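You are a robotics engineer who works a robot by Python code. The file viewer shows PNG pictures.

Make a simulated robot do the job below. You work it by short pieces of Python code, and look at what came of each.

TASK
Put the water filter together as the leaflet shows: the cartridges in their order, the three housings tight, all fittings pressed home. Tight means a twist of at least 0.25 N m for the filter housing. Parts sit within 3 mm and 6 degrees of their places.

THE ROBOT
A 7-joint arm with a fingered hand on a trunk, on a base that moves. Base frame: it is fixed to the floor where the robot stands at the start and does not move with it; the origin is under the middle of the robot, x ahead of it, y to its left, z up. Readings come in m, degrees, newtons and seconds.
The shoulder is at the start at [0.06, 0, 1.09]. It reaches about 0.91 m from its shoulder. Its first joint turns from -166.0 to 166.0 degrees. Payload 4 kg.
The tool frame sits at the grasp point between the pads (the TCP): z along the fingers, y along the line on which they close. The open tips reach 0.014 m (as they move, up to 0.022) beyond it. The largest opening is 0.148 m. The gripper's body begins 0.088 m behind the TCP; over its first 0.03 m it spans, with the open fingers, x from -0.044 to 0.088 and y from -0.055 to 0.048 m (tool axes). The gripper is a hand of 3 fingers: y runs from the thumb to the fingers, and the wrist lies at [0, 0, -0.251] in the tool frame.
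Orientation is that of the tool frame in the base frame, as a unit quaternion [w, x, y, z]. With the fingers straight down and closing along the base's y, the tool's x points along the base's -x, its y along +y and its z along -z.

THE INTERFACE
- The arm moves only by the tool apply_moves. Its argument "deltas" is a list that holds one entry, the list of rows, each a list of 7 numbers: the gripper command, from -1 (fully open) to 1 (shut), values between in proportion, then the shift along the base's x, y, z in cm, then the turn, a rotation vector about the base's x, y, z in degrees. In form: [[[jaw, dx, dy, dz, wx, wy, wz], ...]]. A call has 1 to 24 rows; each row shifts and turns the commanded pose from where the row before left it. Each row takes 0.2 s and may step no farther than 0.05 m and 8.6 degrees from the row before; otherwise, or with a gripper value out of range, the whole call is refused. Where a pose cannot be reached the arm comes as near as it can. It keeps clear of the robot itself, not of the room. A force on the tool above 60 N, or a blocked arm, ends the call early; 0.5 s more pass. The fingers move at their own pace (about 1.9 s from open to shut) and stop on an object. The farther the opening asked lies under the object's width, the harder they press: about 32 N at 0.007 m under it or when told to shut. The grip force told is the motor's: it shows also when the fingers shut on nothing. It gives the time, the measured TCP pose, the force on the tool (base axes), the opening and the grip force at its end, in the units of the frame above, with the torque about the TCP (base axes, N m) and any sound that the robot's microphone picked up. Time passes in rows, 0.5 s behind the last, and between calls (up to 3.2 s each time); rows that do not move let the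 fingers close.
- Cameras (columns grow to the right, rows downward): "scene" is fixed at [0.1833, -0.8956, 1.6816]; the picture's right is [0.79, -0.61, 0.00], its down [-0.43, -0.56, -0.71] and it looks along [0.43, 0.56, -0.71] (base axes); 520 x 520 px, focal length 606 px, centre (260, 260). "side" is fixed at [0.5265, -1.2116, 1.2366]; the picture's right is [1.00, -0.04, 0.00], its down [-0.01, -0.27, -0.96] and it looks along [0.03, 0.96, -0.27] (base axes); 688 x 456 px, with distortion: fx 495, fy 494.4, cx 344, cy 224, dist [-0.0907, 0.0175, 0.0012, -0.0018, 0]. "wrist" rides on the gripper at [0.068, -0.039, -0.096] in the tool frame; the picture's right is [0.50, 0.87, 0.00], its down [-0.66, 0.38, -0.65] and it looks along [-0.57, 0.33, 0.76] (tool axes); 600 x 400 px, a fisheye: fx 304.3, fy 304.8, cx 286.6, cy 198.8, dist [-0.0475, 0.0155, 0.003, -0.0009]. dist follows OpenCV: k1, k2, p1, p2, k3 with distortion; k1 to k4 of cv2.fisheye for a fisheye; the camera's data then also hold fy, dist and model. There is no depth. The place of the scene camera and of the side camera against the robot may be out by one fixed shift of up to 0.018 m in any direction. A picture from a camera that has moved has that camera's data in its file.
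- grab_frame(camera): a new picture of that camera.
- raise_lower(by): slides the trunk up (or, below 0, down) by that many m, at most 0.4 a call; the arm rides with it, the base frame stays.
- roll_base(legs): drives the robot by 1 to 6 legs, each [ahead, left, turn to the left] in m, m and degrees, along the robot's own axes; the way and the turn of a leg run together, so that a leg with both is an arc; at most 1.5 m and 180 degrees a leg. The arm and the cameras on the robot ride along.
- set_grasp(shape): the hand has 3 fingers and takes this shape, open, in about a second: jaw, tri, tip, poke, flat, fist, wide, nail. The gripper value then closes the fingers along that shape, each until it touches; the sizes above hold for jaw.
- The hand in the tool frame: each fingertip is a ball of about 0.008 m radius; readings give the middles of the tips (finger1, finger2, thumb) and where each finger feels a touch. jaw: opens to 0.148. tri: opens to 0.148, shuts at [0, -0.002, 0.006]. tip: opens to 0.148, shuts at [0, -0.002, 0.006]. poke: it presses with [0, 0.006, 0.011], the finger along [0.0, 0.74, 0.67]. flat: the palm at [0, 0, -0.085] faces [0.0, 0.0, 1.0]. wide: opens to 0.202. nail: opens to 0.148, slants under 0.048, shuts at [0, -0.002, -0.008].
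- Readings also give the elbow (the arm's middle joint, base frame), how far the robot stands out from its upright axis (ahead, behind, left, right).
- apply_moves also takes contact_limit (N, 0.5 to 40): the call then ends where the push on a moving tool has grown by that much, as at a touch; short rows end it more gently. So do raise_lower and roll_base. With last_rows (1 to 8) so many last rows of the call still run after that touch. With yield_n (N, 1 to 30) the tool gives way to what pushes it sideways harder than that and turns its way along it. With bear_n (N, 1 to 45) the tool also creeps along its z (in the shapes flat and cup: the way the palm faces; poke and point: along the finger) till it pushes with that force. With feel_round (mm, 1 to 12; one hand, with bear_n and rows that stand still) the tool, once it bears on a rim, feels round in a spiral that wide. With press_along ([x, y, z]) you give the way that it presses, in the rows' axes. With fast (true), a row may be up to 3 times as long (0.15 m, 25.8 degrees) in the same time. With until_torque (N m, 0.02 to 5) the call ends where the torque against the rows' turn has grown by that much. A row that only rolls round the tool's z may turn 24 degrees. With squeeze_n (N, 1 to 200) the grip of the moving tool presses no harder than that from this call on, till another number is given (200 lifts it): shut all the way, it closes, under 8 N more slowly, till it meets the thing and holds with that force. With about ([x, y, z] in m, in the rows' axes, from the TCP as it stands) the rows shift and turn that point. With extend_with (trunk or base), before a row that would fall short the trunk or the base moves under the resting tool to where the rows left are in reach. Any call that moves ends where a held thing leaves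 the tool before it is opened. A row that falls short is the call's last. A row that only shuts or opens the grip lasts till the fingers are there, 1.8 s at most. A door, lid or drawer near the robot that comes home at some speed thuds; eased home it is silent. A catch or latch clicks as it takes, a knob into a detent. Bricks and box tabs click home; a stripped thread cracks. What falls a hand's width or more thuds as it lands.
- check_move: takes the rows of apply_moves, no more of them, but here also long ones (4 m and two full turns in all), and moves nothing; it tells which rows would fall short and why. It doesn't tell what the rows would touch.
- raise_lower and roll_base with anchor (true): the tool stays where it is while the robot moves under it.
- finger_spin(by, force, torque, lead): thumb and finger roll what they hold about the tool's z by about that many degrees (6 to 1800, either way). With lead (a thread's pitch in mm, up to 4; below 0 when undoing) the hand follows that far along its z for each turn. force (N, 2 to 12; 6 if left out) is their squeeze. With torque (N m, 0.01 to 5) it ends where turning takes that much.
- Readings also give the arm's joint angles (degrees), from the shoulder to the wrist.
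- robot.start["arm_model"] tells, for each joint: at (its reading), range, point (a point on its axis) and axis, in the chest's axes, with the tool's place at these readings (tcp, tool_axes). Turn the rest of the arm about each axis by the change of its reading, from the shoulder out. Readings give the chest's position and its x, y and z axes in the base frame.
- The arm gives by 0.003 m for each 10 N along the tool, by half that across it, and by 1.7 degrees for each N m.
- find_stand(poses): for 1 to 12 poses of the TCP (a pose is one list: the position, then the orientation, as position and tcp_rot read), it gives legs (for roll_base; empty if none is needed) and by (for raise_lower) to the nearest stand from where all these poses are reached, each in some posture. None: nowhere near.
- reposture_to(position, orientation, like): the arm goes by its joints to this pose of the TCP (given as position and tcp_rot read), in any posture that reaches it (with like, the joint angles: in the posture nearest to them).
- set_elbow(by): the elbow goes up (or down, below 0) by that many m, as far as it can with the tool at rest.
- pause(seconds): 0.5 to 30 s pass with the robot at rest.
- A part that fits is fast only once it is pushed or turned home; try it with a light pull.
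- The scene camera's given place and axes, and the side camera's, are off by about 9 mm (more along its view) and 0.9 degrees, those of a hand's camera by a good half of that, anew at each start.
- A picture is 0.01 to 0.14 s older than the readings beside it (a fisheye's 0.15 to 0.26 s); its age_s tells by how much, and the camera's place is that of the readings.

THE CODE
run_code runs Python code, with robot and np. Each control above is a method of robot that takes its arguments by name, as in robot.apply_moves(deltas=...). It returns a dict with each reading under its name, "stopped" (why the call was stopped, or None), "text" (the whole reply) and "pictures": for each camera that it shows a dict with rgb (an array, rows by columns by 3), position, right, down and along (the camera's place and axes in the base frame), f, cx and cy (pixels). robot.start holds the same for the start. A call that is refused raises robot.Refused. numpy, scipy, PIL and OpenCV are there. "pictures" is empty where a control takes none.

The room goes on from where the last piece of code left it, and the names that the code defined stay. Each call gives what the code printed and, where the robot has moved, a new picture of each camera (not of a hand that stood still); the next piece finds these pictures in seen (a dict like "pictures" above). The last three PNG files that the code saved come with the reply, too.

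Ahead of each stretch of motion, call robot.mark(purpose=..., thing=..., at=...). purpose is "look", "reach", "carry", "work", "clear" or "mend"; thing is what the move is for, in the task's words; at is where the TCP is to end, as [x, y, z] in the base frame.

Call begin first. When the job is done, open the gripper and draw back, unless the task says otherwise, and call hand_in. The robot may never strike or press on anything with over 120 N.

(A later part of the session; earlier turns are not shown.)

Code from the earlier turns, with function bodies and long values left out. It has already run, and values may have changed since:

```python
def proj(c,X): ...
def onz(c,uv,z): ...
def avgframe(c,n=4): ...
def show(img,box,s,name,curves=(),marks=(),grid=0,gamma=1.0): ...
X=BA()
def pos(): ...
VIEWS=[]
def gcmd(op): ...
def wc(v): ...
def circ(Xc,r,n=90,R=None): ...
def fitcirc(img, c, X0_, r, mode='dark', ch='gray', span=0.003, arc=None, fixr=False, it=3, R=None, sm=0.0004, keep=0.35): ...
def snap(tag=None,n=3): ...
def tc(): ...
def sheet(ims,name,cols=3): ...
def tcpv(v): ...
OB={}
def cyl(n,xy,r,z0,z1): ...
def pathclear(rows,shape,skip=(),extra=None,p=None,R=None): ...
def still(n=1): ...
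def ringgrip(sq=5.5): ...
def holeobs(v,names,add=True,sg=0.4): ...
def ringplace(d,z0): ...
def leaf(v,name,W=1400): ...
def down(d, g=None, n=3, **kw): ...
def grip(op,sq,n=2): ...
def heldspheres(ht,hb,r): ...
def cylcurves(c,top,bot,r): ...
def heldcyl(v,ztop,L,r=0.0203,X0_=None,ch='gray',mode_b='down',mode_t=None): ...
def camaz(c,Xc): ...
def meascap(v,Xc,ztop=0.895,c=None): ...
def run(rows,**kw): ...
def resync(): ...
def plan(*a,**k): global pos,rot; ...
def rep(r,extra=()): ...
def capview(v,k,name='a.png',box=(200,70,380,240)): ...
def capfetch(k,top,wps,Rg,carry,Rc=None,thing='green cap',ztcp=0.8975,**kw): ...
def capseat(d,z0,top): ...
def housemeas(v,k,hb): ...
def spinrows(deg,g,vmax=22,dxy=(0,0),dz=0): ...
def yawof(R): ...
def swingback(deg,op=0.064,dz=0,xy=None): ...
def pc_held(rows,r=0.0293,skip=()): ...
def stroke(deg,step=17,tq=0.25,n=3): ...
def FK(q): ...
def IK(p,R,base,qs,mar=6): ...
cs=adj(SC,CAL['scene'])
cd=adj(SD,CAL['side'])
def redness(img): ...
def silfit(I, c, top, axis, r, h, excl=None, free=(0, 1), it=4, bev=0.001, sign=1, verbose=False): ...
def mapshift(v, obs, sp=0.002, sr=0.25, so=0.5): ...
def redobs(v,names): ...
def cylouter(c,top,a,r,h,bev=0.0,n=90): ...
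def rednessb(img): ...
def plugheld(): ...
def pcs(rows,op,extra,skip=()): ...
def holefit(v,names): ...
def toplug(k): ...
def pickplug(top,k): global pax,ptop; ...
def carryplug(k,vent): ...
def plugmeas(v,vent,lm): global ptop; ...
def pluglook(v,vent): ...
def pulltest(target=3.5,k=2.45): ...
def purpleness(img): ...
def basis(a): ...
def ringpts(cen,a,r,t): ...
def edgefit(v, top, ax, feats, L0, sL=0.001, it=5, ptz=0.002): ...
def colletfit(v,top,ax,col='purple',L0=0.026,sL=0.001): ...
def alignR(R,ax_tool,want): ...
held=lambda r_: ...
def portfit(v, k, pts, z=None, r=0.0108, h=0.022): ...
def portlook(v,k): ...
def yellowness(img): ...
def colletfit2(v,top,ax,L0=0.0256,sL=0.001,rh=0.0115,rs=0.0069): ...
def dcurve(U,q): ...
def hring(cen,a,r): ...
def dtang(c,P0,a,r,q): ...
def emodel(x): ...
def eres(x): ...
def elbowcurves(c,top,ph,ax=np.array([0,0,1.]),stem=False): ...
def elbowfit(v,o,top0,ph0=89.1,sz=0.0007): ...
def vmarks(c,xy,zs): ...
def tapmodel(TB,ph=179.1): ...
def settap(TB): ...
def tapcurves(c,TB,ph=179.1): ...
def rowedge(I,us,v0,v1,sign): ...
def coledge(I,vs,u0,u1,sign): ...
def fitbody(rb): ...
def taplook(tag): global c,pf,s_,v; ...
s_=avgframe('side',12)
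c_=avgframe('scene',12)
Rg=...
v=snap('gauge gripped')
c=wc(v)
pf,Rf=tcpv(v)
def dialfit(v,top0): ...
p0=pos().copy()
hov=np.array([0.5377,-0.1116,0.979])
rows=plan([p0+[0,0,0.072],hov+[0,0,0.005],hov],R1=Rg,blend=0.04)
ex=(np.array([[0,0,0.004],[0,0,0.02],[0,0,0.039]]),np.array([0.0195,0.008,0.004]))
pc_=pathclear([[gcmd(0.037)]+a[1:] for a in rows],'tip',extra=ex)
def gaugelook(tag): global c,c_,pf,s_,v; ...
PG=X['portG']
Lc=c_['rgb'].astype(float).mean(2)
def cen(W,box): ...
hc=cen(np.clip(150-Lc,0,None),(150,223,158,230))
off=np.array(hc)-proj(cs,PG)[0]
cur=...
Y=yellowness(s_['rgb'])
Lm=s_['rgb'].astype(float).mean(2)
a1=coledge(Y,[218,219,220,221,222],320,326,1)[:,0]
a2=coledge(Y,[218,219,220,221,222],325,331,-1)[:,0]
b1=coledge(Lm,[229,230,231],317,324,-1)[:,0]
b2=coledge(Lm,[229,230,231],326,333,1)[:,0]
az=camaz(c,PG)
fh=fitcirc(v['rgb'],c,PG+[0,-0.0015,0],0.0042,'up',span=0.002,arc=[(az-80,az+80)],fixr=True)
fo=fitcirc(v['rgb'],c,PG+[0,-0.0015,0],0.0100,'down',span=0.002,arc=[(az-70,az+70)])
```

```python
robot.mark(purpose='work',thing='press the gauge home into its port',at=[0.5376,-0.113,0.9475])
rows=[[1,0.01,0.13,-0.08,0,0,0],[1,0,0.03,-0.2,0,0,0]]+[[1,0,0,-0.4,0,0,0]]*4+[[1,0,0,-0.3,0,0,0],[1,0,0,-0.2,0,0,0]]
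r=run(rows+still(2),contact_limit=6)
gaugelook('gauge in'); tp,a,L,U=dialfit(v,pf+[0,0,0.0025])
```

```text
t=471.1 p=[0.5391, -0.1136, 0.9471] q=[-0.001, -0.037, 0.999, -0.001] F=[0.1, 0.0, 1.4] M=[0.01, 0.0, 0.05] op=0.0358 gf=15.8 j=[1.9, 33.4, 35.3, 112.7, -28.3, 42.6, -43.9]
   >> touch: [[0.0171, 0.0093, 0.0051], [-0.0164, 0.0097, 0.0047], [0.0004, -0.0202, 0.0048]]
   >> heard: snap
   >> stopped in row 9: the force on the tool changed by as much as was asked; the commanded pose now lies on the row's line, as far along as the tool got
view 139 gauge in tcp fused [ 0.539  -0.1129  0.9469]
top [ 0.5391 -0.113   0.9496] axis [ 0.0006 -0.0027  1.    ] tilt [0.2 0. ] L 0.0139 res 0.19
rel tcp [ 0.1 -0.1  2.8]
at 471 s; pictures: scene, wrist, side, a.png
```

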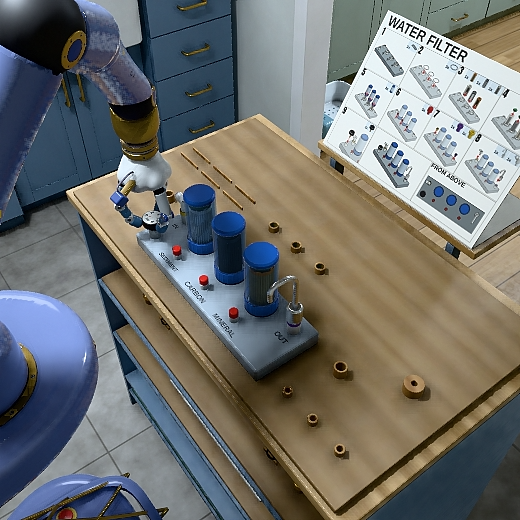

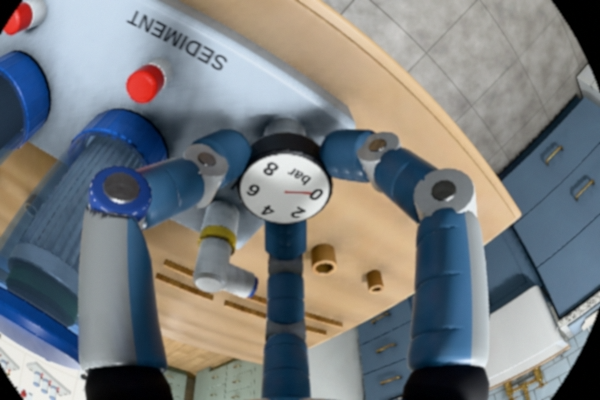

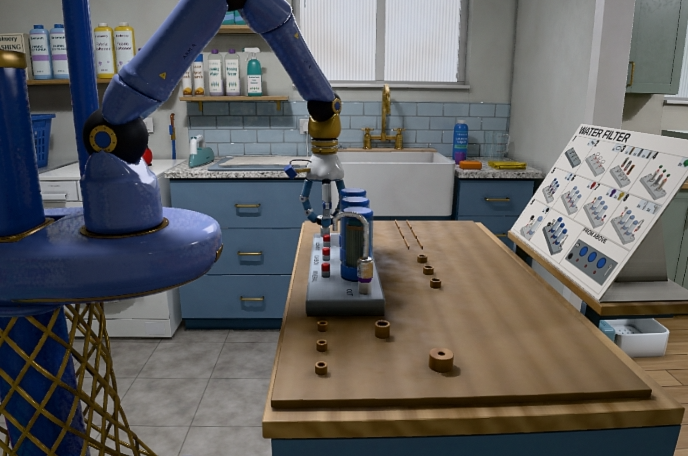

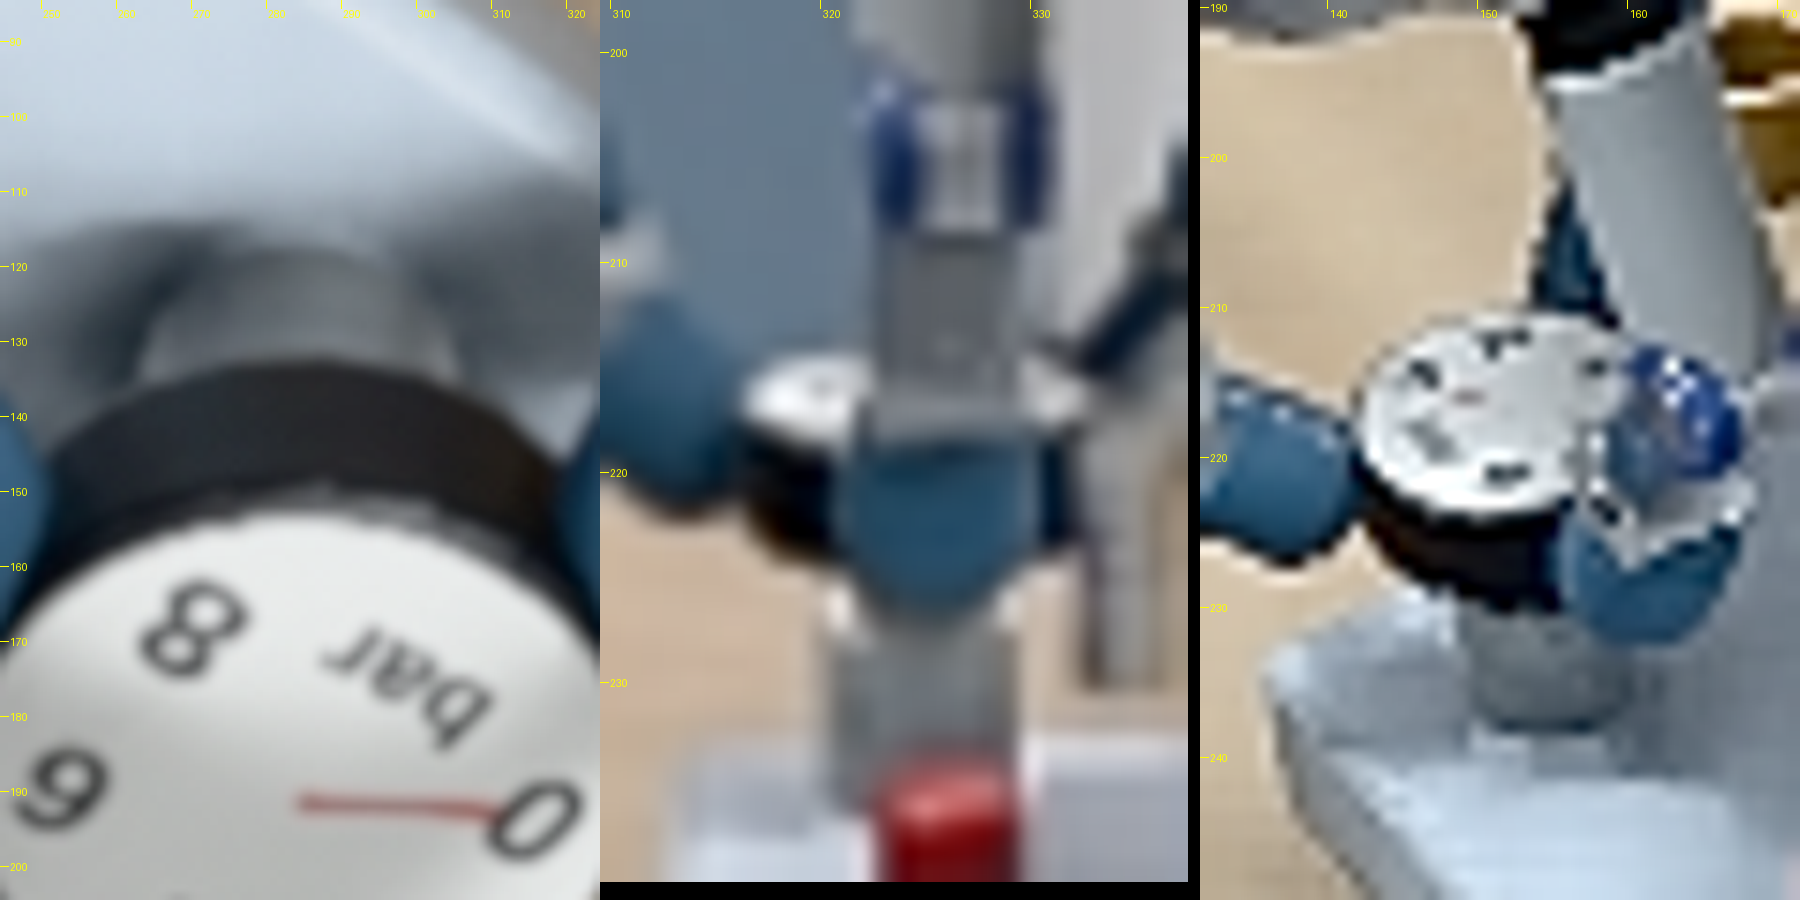

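```python
z0=pos()[2]
f=pulltest(3.0); print('pull',f,'dz',pos()[2]-z0)
gaugelook('gauge pull'); tp,a,L,U=dialfit(v,pf+[0,0,0.0025])
```

```text
t=472.1 p=[0.5393, -0.1135, 0.9476] q=[0.001, -0.036, 0.999, -0.001] F=[0.0, 0.3, -4.7] M=[0.0, -0.03, -0.01] op=0.0357 gf=16.3 j=[2.0, 33.4, 35.4, 112.7, -28.1, 42.7, -44.0]
   >> mean force: [0.56, -0.15, -4.63]
   >> touch: [[0.0169, 0.0092, 0.0057], [-0.0175, 0.0104, 0.0051], [0.001, -0.0204, 0.0053]]
pull -4.63 dz 0.0004999999999999449
view 140 gauge pull tcp fused [ 0.5392 -0.1128  0.9473]
top [ 0.5391 -0.113   0.9498] axis [ 0.0003 -0.0008  1.    ] tilt [0. 0.] L 0.0139 res 0.2
rel tcp [-0.1 -0.2  2.4]
at 472 s; pictures: scene, wrist, side, a.png
```

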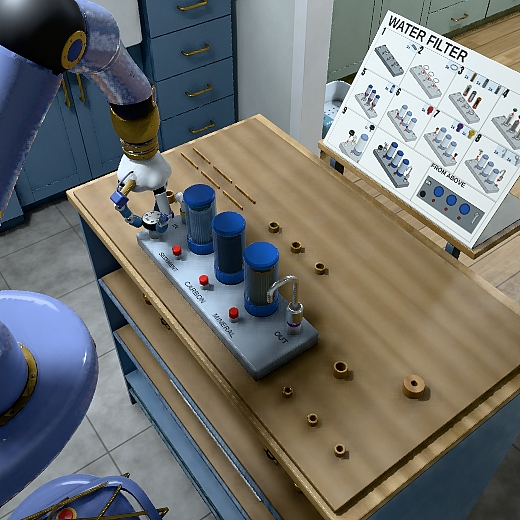

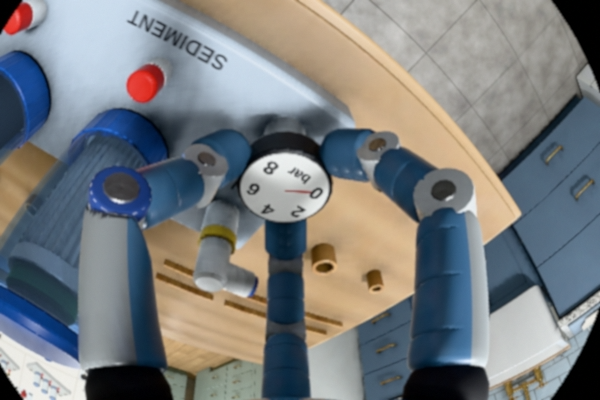

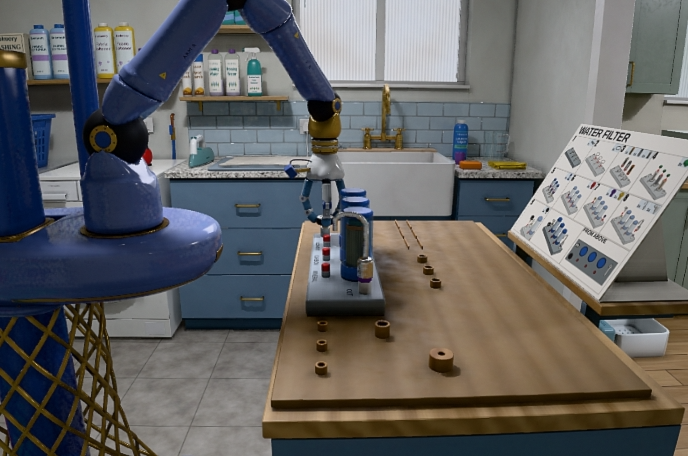

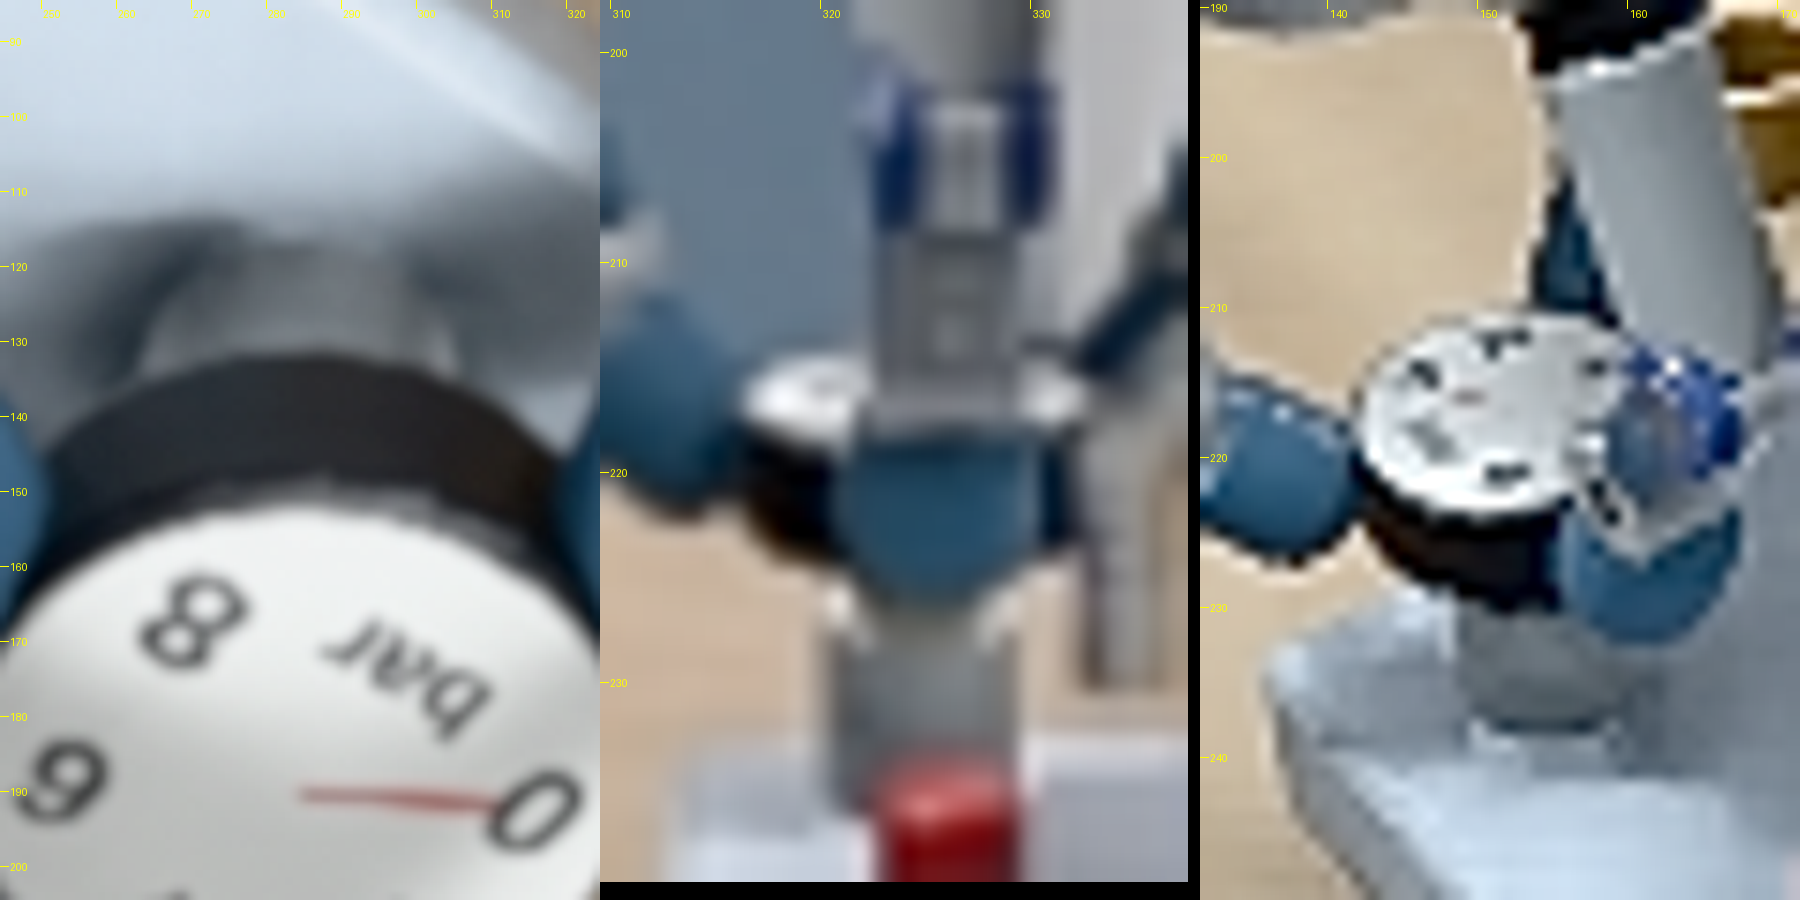

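```python
robot.mark(purpose='clear',thing='pressure gauge',at=[0.47,-0.13,1.12])
r=run([[1,0,0,-0.15,0,0,0],[gcmd(0.052),0,0,0,0,0,0]])
if 'touch' not in r['text'] and r['opening']>0.047:
    resync(); p0=pos().copy()
    cyl('gauge',[0.5385,-0.1125],0.0195,0.936,0.950)
    rows=plan([p0+[0,0,0.075],[0.47,-0.13,1.12]],R1=Rg,g=-1,gspan=(0.5,1.0),blend=0.04)
    pc_=pathclear(rows,'tip',skip=('gauge',)); print(len(rows),pc_,pathclear(rows,'tip'))
    if pc_[0]>0.005:
        r=run(rows+[[-1,0,0,0,0,0,0]]*3)
        v=snap('final'); s_=avgframe('side',12); c_=avgframe('scene',12)
        show(v['rgb'],(0,0,600,400),2.5,'a.png'); show(s_['rgb'],(295,175,400,325),9,'b.png',gamma=0.75); show(c_['rgb'],(120,165,335,390),6.5,'c.png',gamma=0.9)
```

```text
t=473.5 p=[0.5394, -0.1134, 0.9473] q=[0.0, -0.036, 0.999, 0.0] F=[0.8, -0.5, -0.2] M=[-0.01, 0.04, -0.01] op=0.0517 gf=0.2 j=[2.0, 33.4, 35.3, 112.7, -28.2, 42.6, -44.0]
8 (0.0151, 'nozzle', 'f22', 0) (0.0043, 'gauge', 'f12', 0)
t=476.1 p=[0.4692, -0.1283, 1.1183] q=[0.0, -0.036, 0.999, 0.0] F=[-0.9, -0.6, -0.1] M=[0.01, 0.02, -0.01] op=0.1464 gf=0.1 j=[16.0, 3.5, 46.8, 114.7, -2.9, 63.0, -62.1]
   >> mean force: [-0.39, -0.08, -0.06]
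view 141 final tcp fused [ 0.4689 -0.1281  1.1187]
at 476 s; pictures: scene, wrist, side, a.png, b.png, c.png
```

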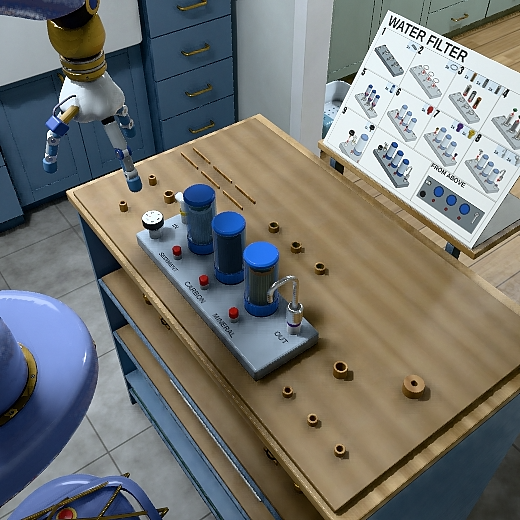

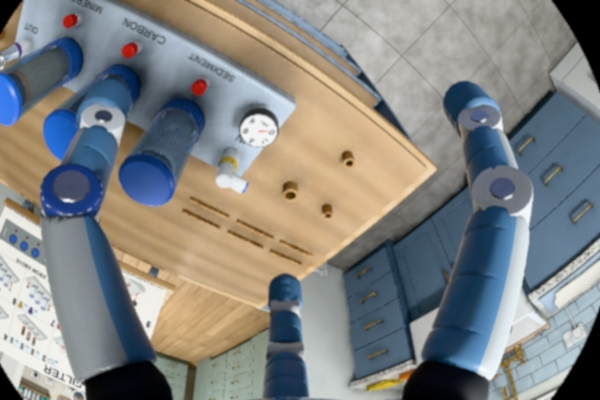

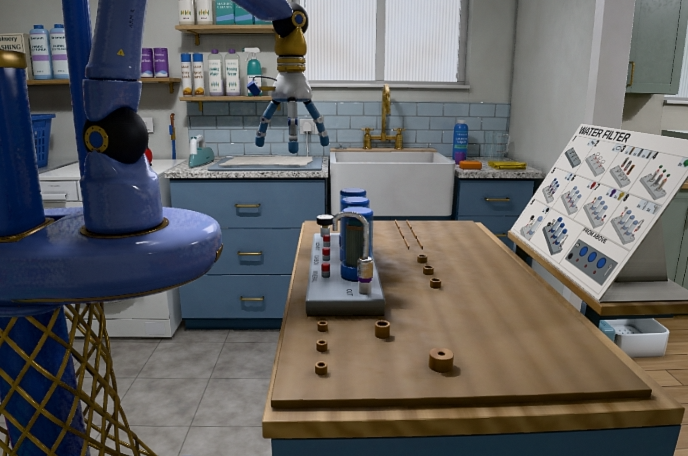

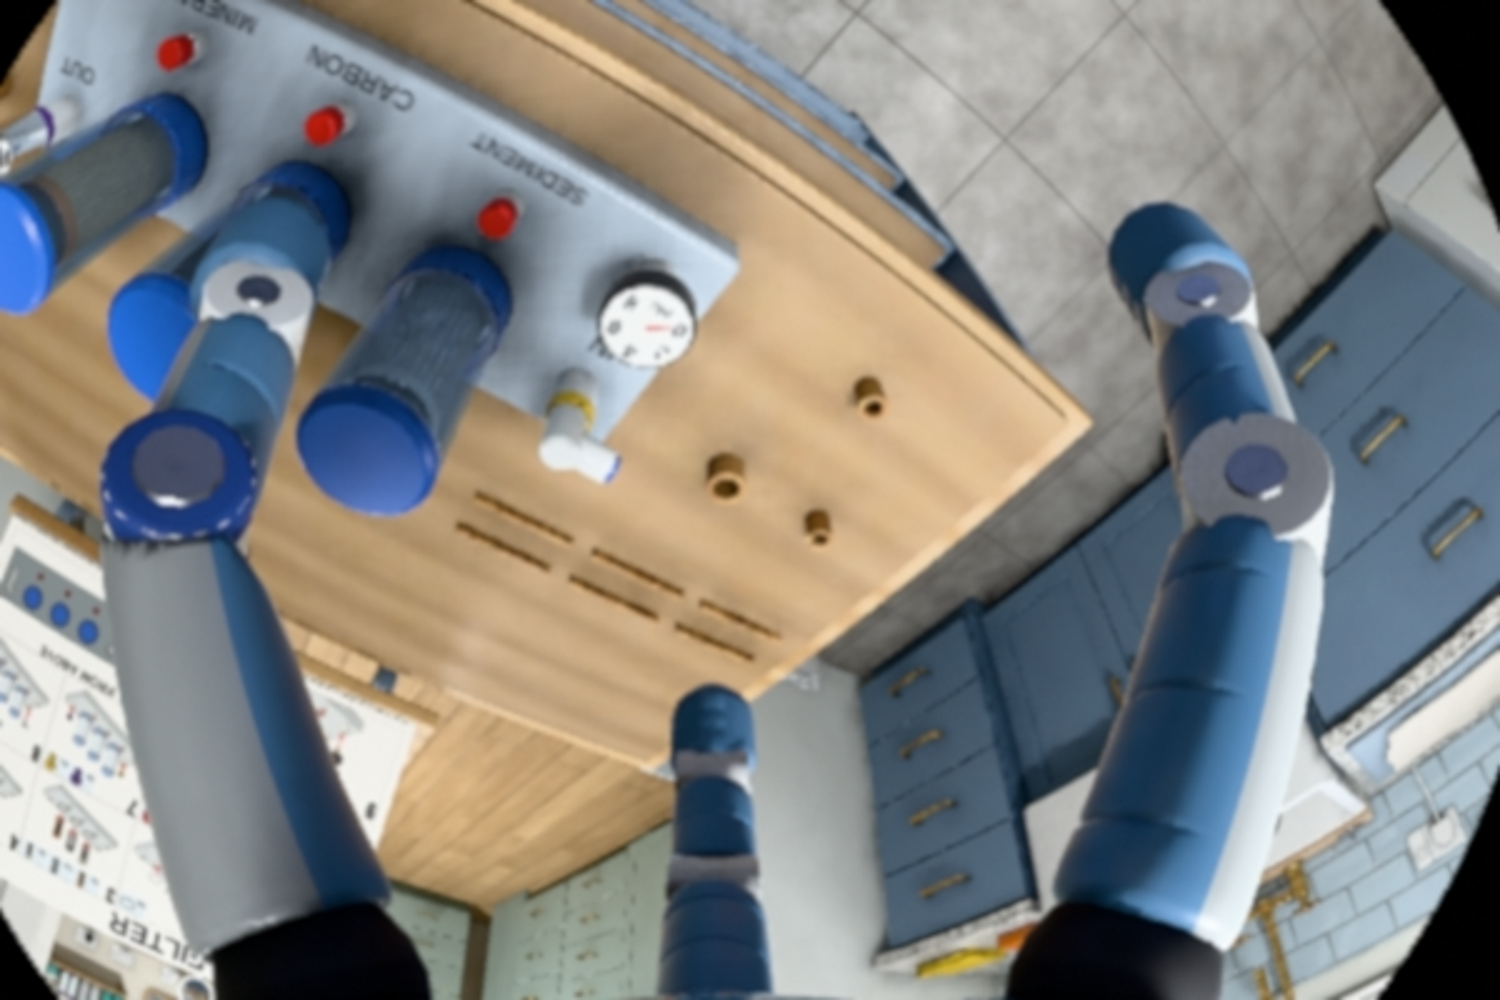

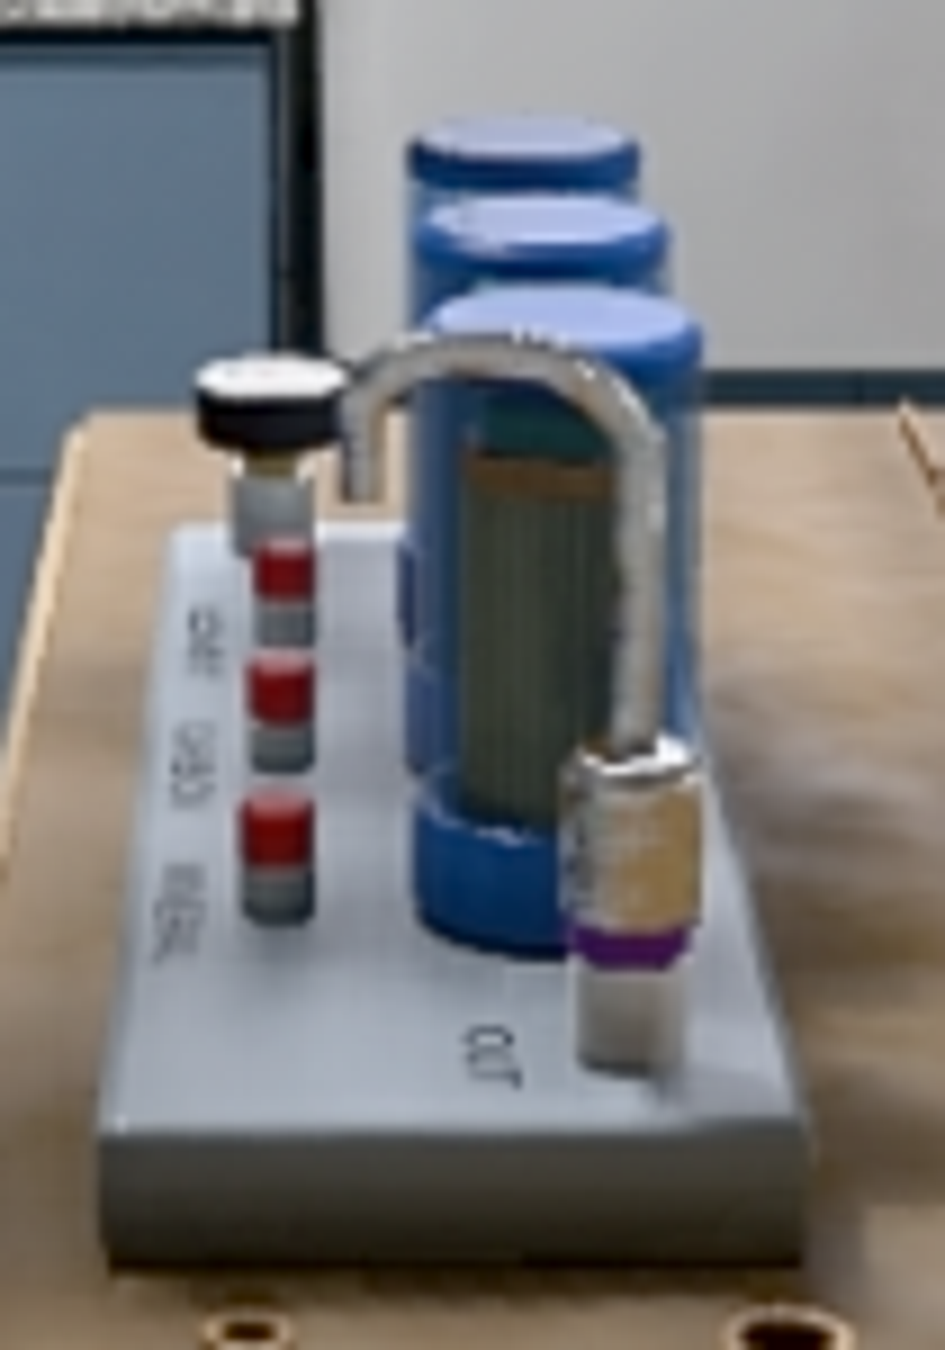

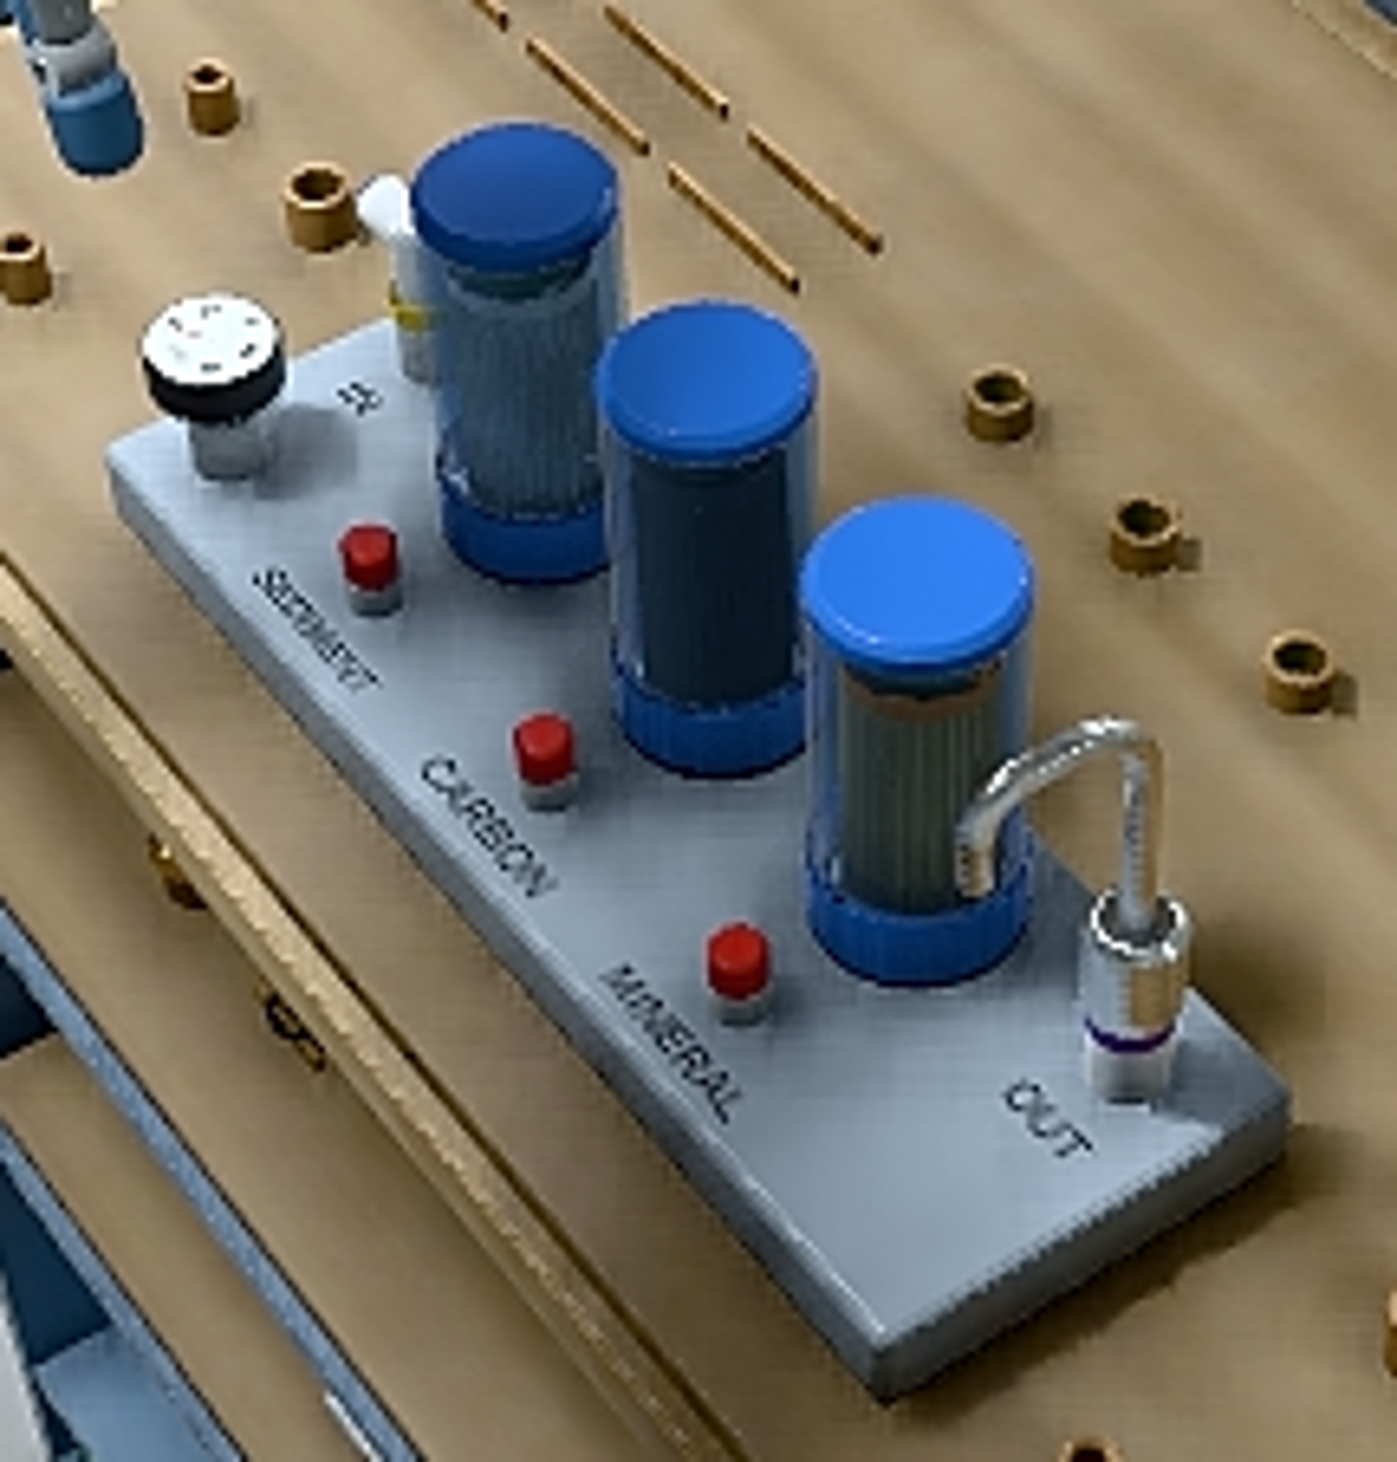

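```python
TBi=np.array([0.6012,-0.4440,0.962])
uv=proj(cs,TBi+[-0.025,0,0.04])[0].astype(int)
a_=show(c_['rgb'],(uv[0]-24,uv[1]-26,uv[0]+24,uv[1]+30),16,None,[proj(cs,tapmodel(TBi,179.1)),proj(cs,tapmodel(TBi,173.1)[-6:]),proj(cs,tapmodel(TBi,185.1)[-6:]),proj(cs,circ(TBi,0.013))],grid=10)
vv=VIEWS[137]; c=wc(vv); E0=np.array([0.6079,-0.1132,0.948])
o=onz(c,np.array([[219,236.]]),0.955); print(o)
E0[:2]=o[:2]
L_=lambda ph:proj(c,[E0+np.array([np.cos(np.radians(ph)),np.sin(np.radians(ph)),0])*t for t in np.linspace(0,0.04,25)])
b_=show(vv['rgb'],(190,190,280,275),10,None,[L_(89.1),L_(83.1)[-8:],L_(95.1)[-8:]],grid=10)
sheet([a_,b_],'a.png',2)
# housings' heights
c=wc(v)
for k in ('top1','top2','top3'): print(k, proj(cd,np.r_[X[k][:2],1.0225]))
show(s_['rgb'],(330,180,380,225),20,'b.png',[proj(cd,circ(np.r_[X[k][:2],1.0225],0.026)) for k in ('top1','top2','top3')],gamma=0.8)
```

```text
[ 0.6092 -0.1127  0.955 ]
top1 [[352.5612 190.901 ]]
top2 [[354.1634 200.1766]]
top3 [[356.7963 211.3166]]
at 476 s; pictures: a.png, b.png
```

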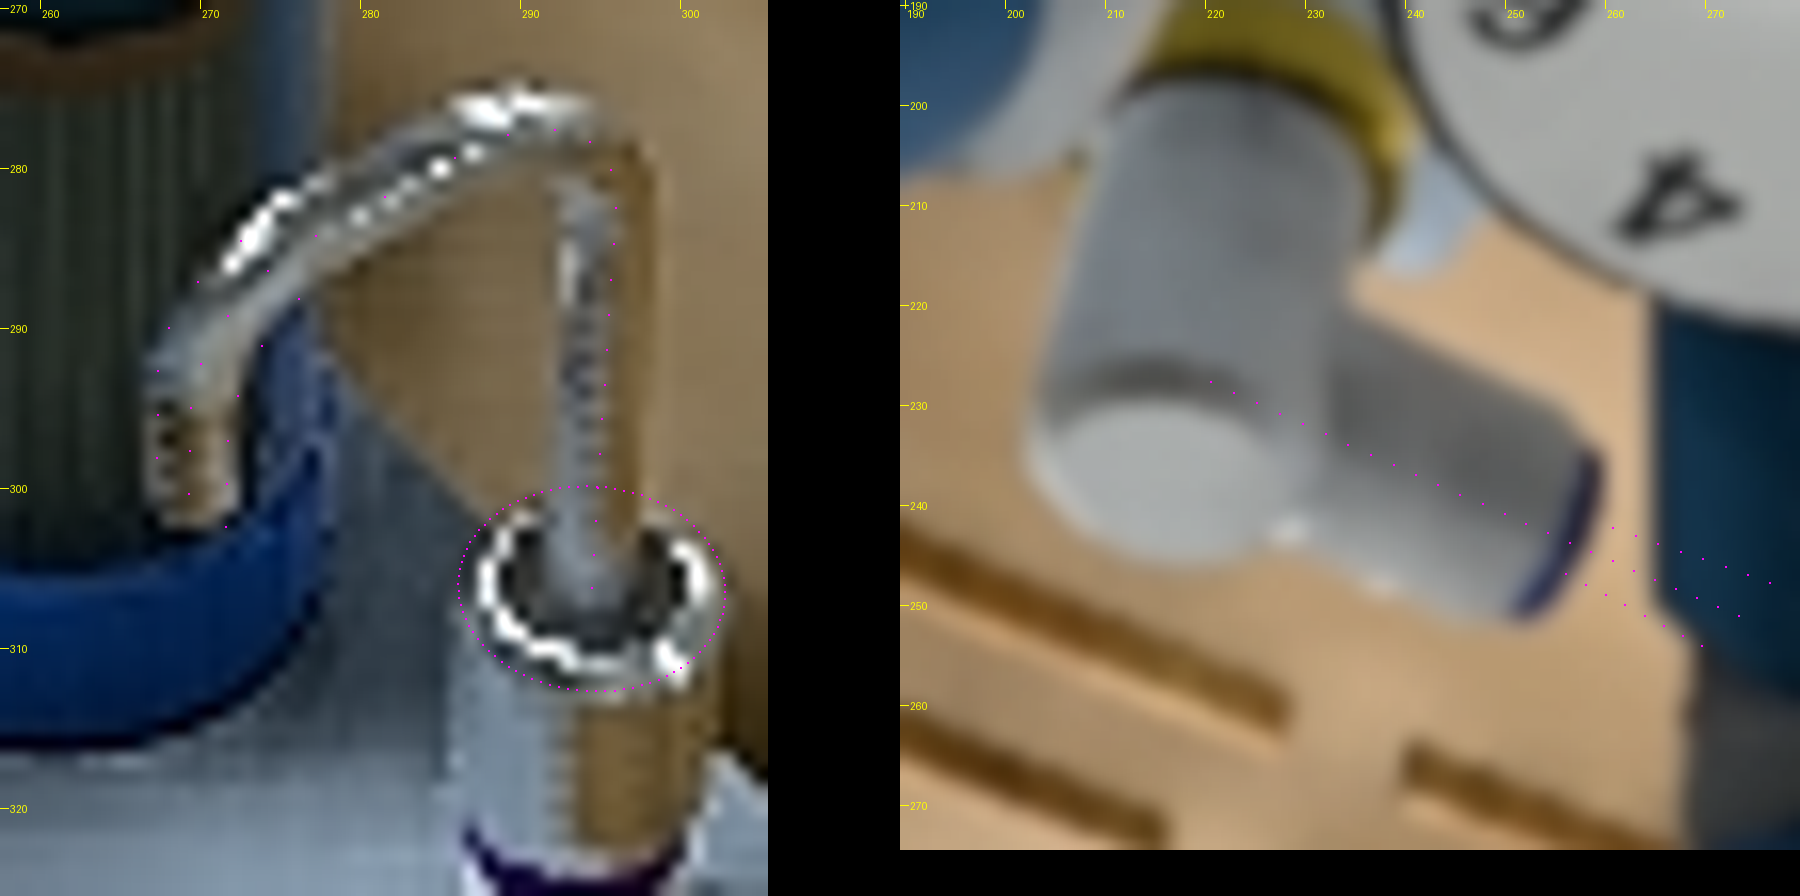

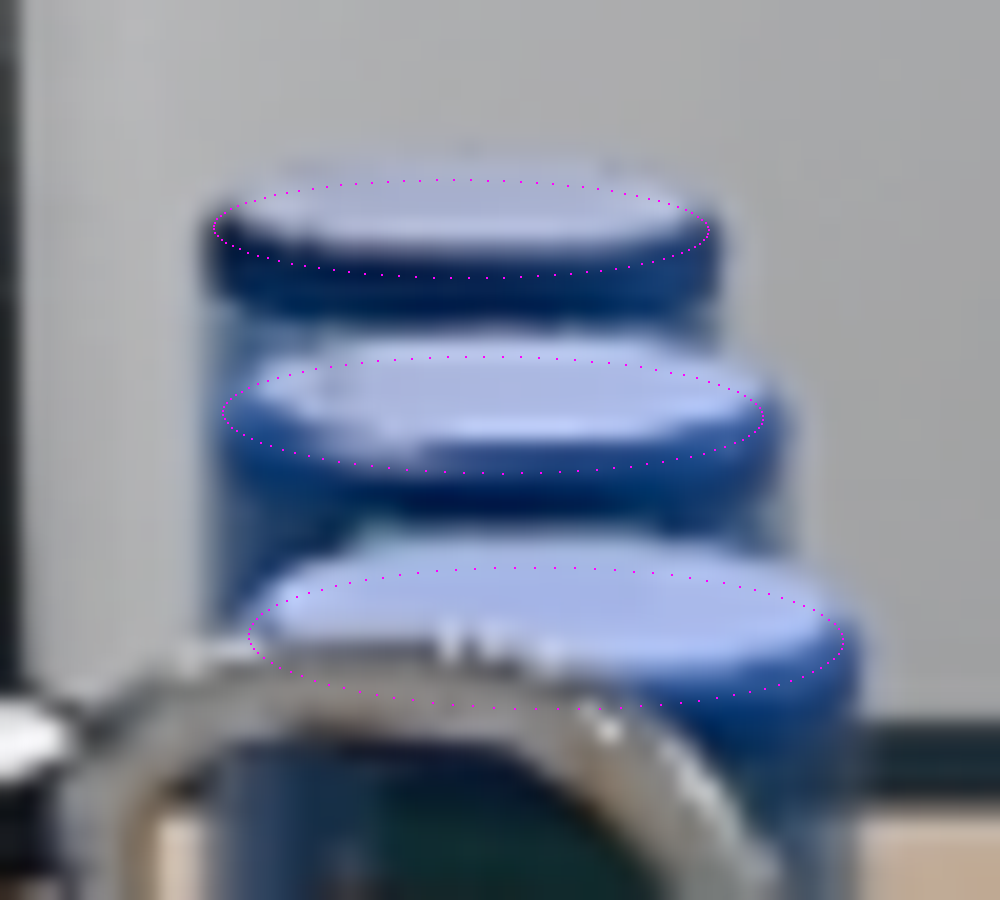

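```python
cur=[proj(cd,circ(np.r_[X['top3'][:2],0.9004],0.0295)),proj(cd,circ(np.r_[X['portOUT'][:2],0.9004],0.0108)),proj(cd,circ(np.r_[X['v3'][:2],0.9004],0.007))]
a_=show(s_['rgb'],(318,255,378,300),15,None,cur,gamma=0.7)
cur=[proj(cs,circ(np.r_[X[k][:2],0.9004],0.0295)) for k in('top1','top2','top3')]+[proj(cs,circ(np.r_[X[k][:2],0.9004],0.007)) for k in('v1','v2','v3')]
b_=show(c_['rgb'],(168,225,288,330),8.5,None,cur,gamma=0.8)
sheet([a_,b_],'a.png',2)
```

```text
at 476 s; pictures: none, as the robot has not moved
```

```python
sheet([a_,b_],'rims.png',2); print(a_.size,b_.size)
a_.save('rim_side.png'); b_.save('rim_scene.png')
```

```text
(900, 675) (1020, 892)
at 476 s; pictures: rim_side.png, rim_scene.png
```

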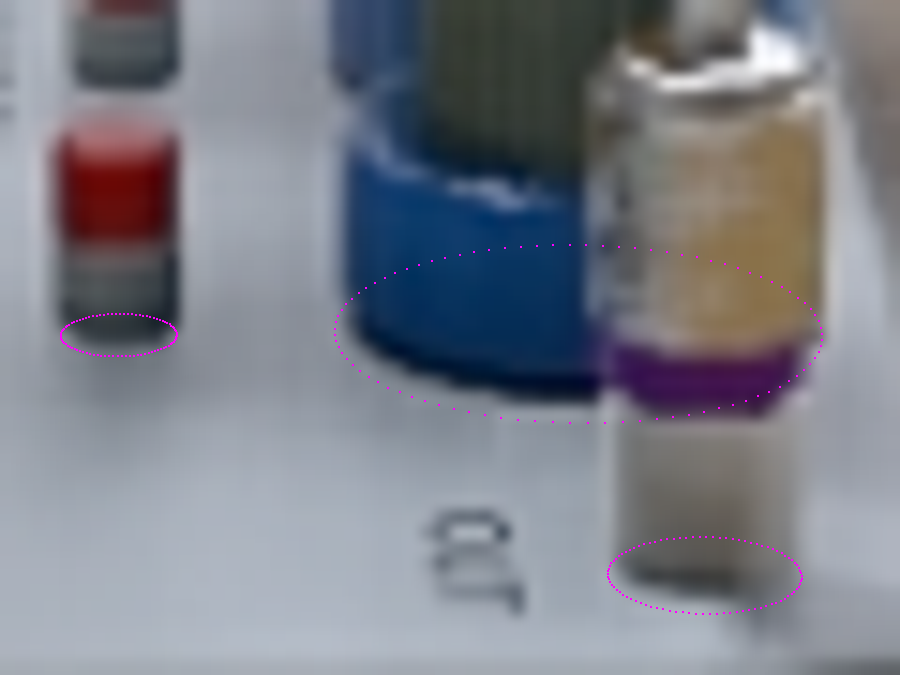

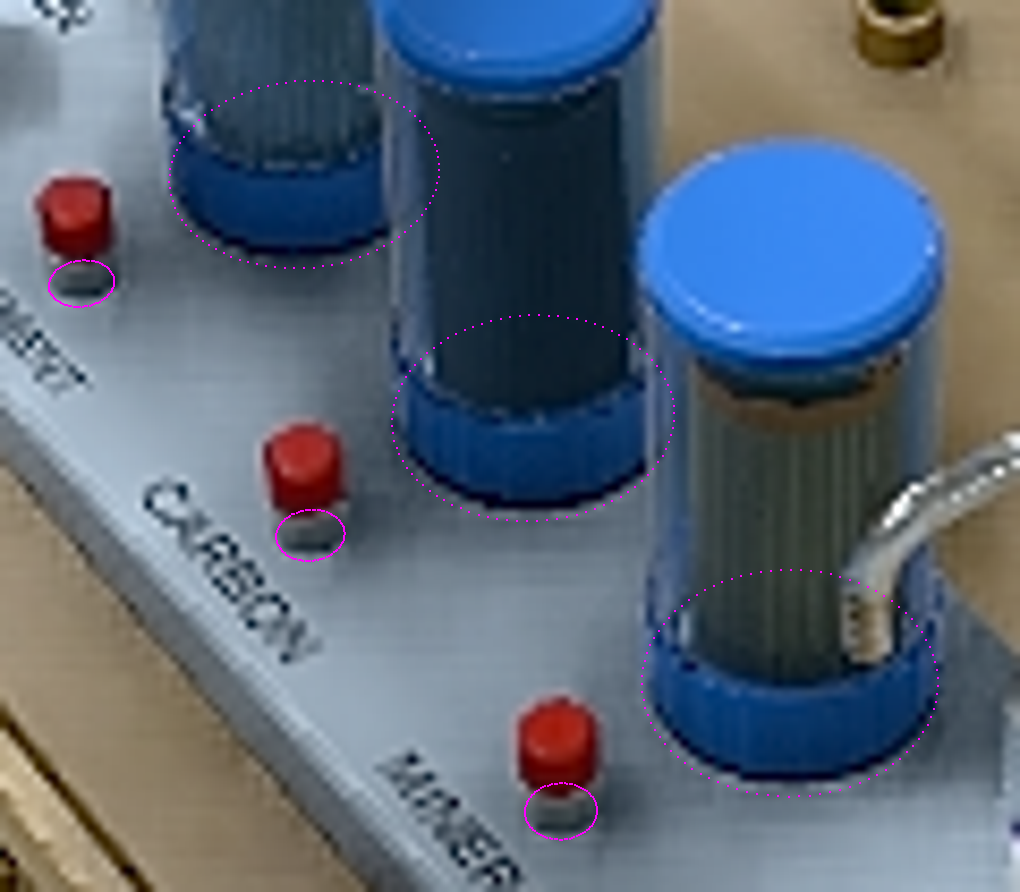

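Request:
hand_in()

```text
Handed in.
```

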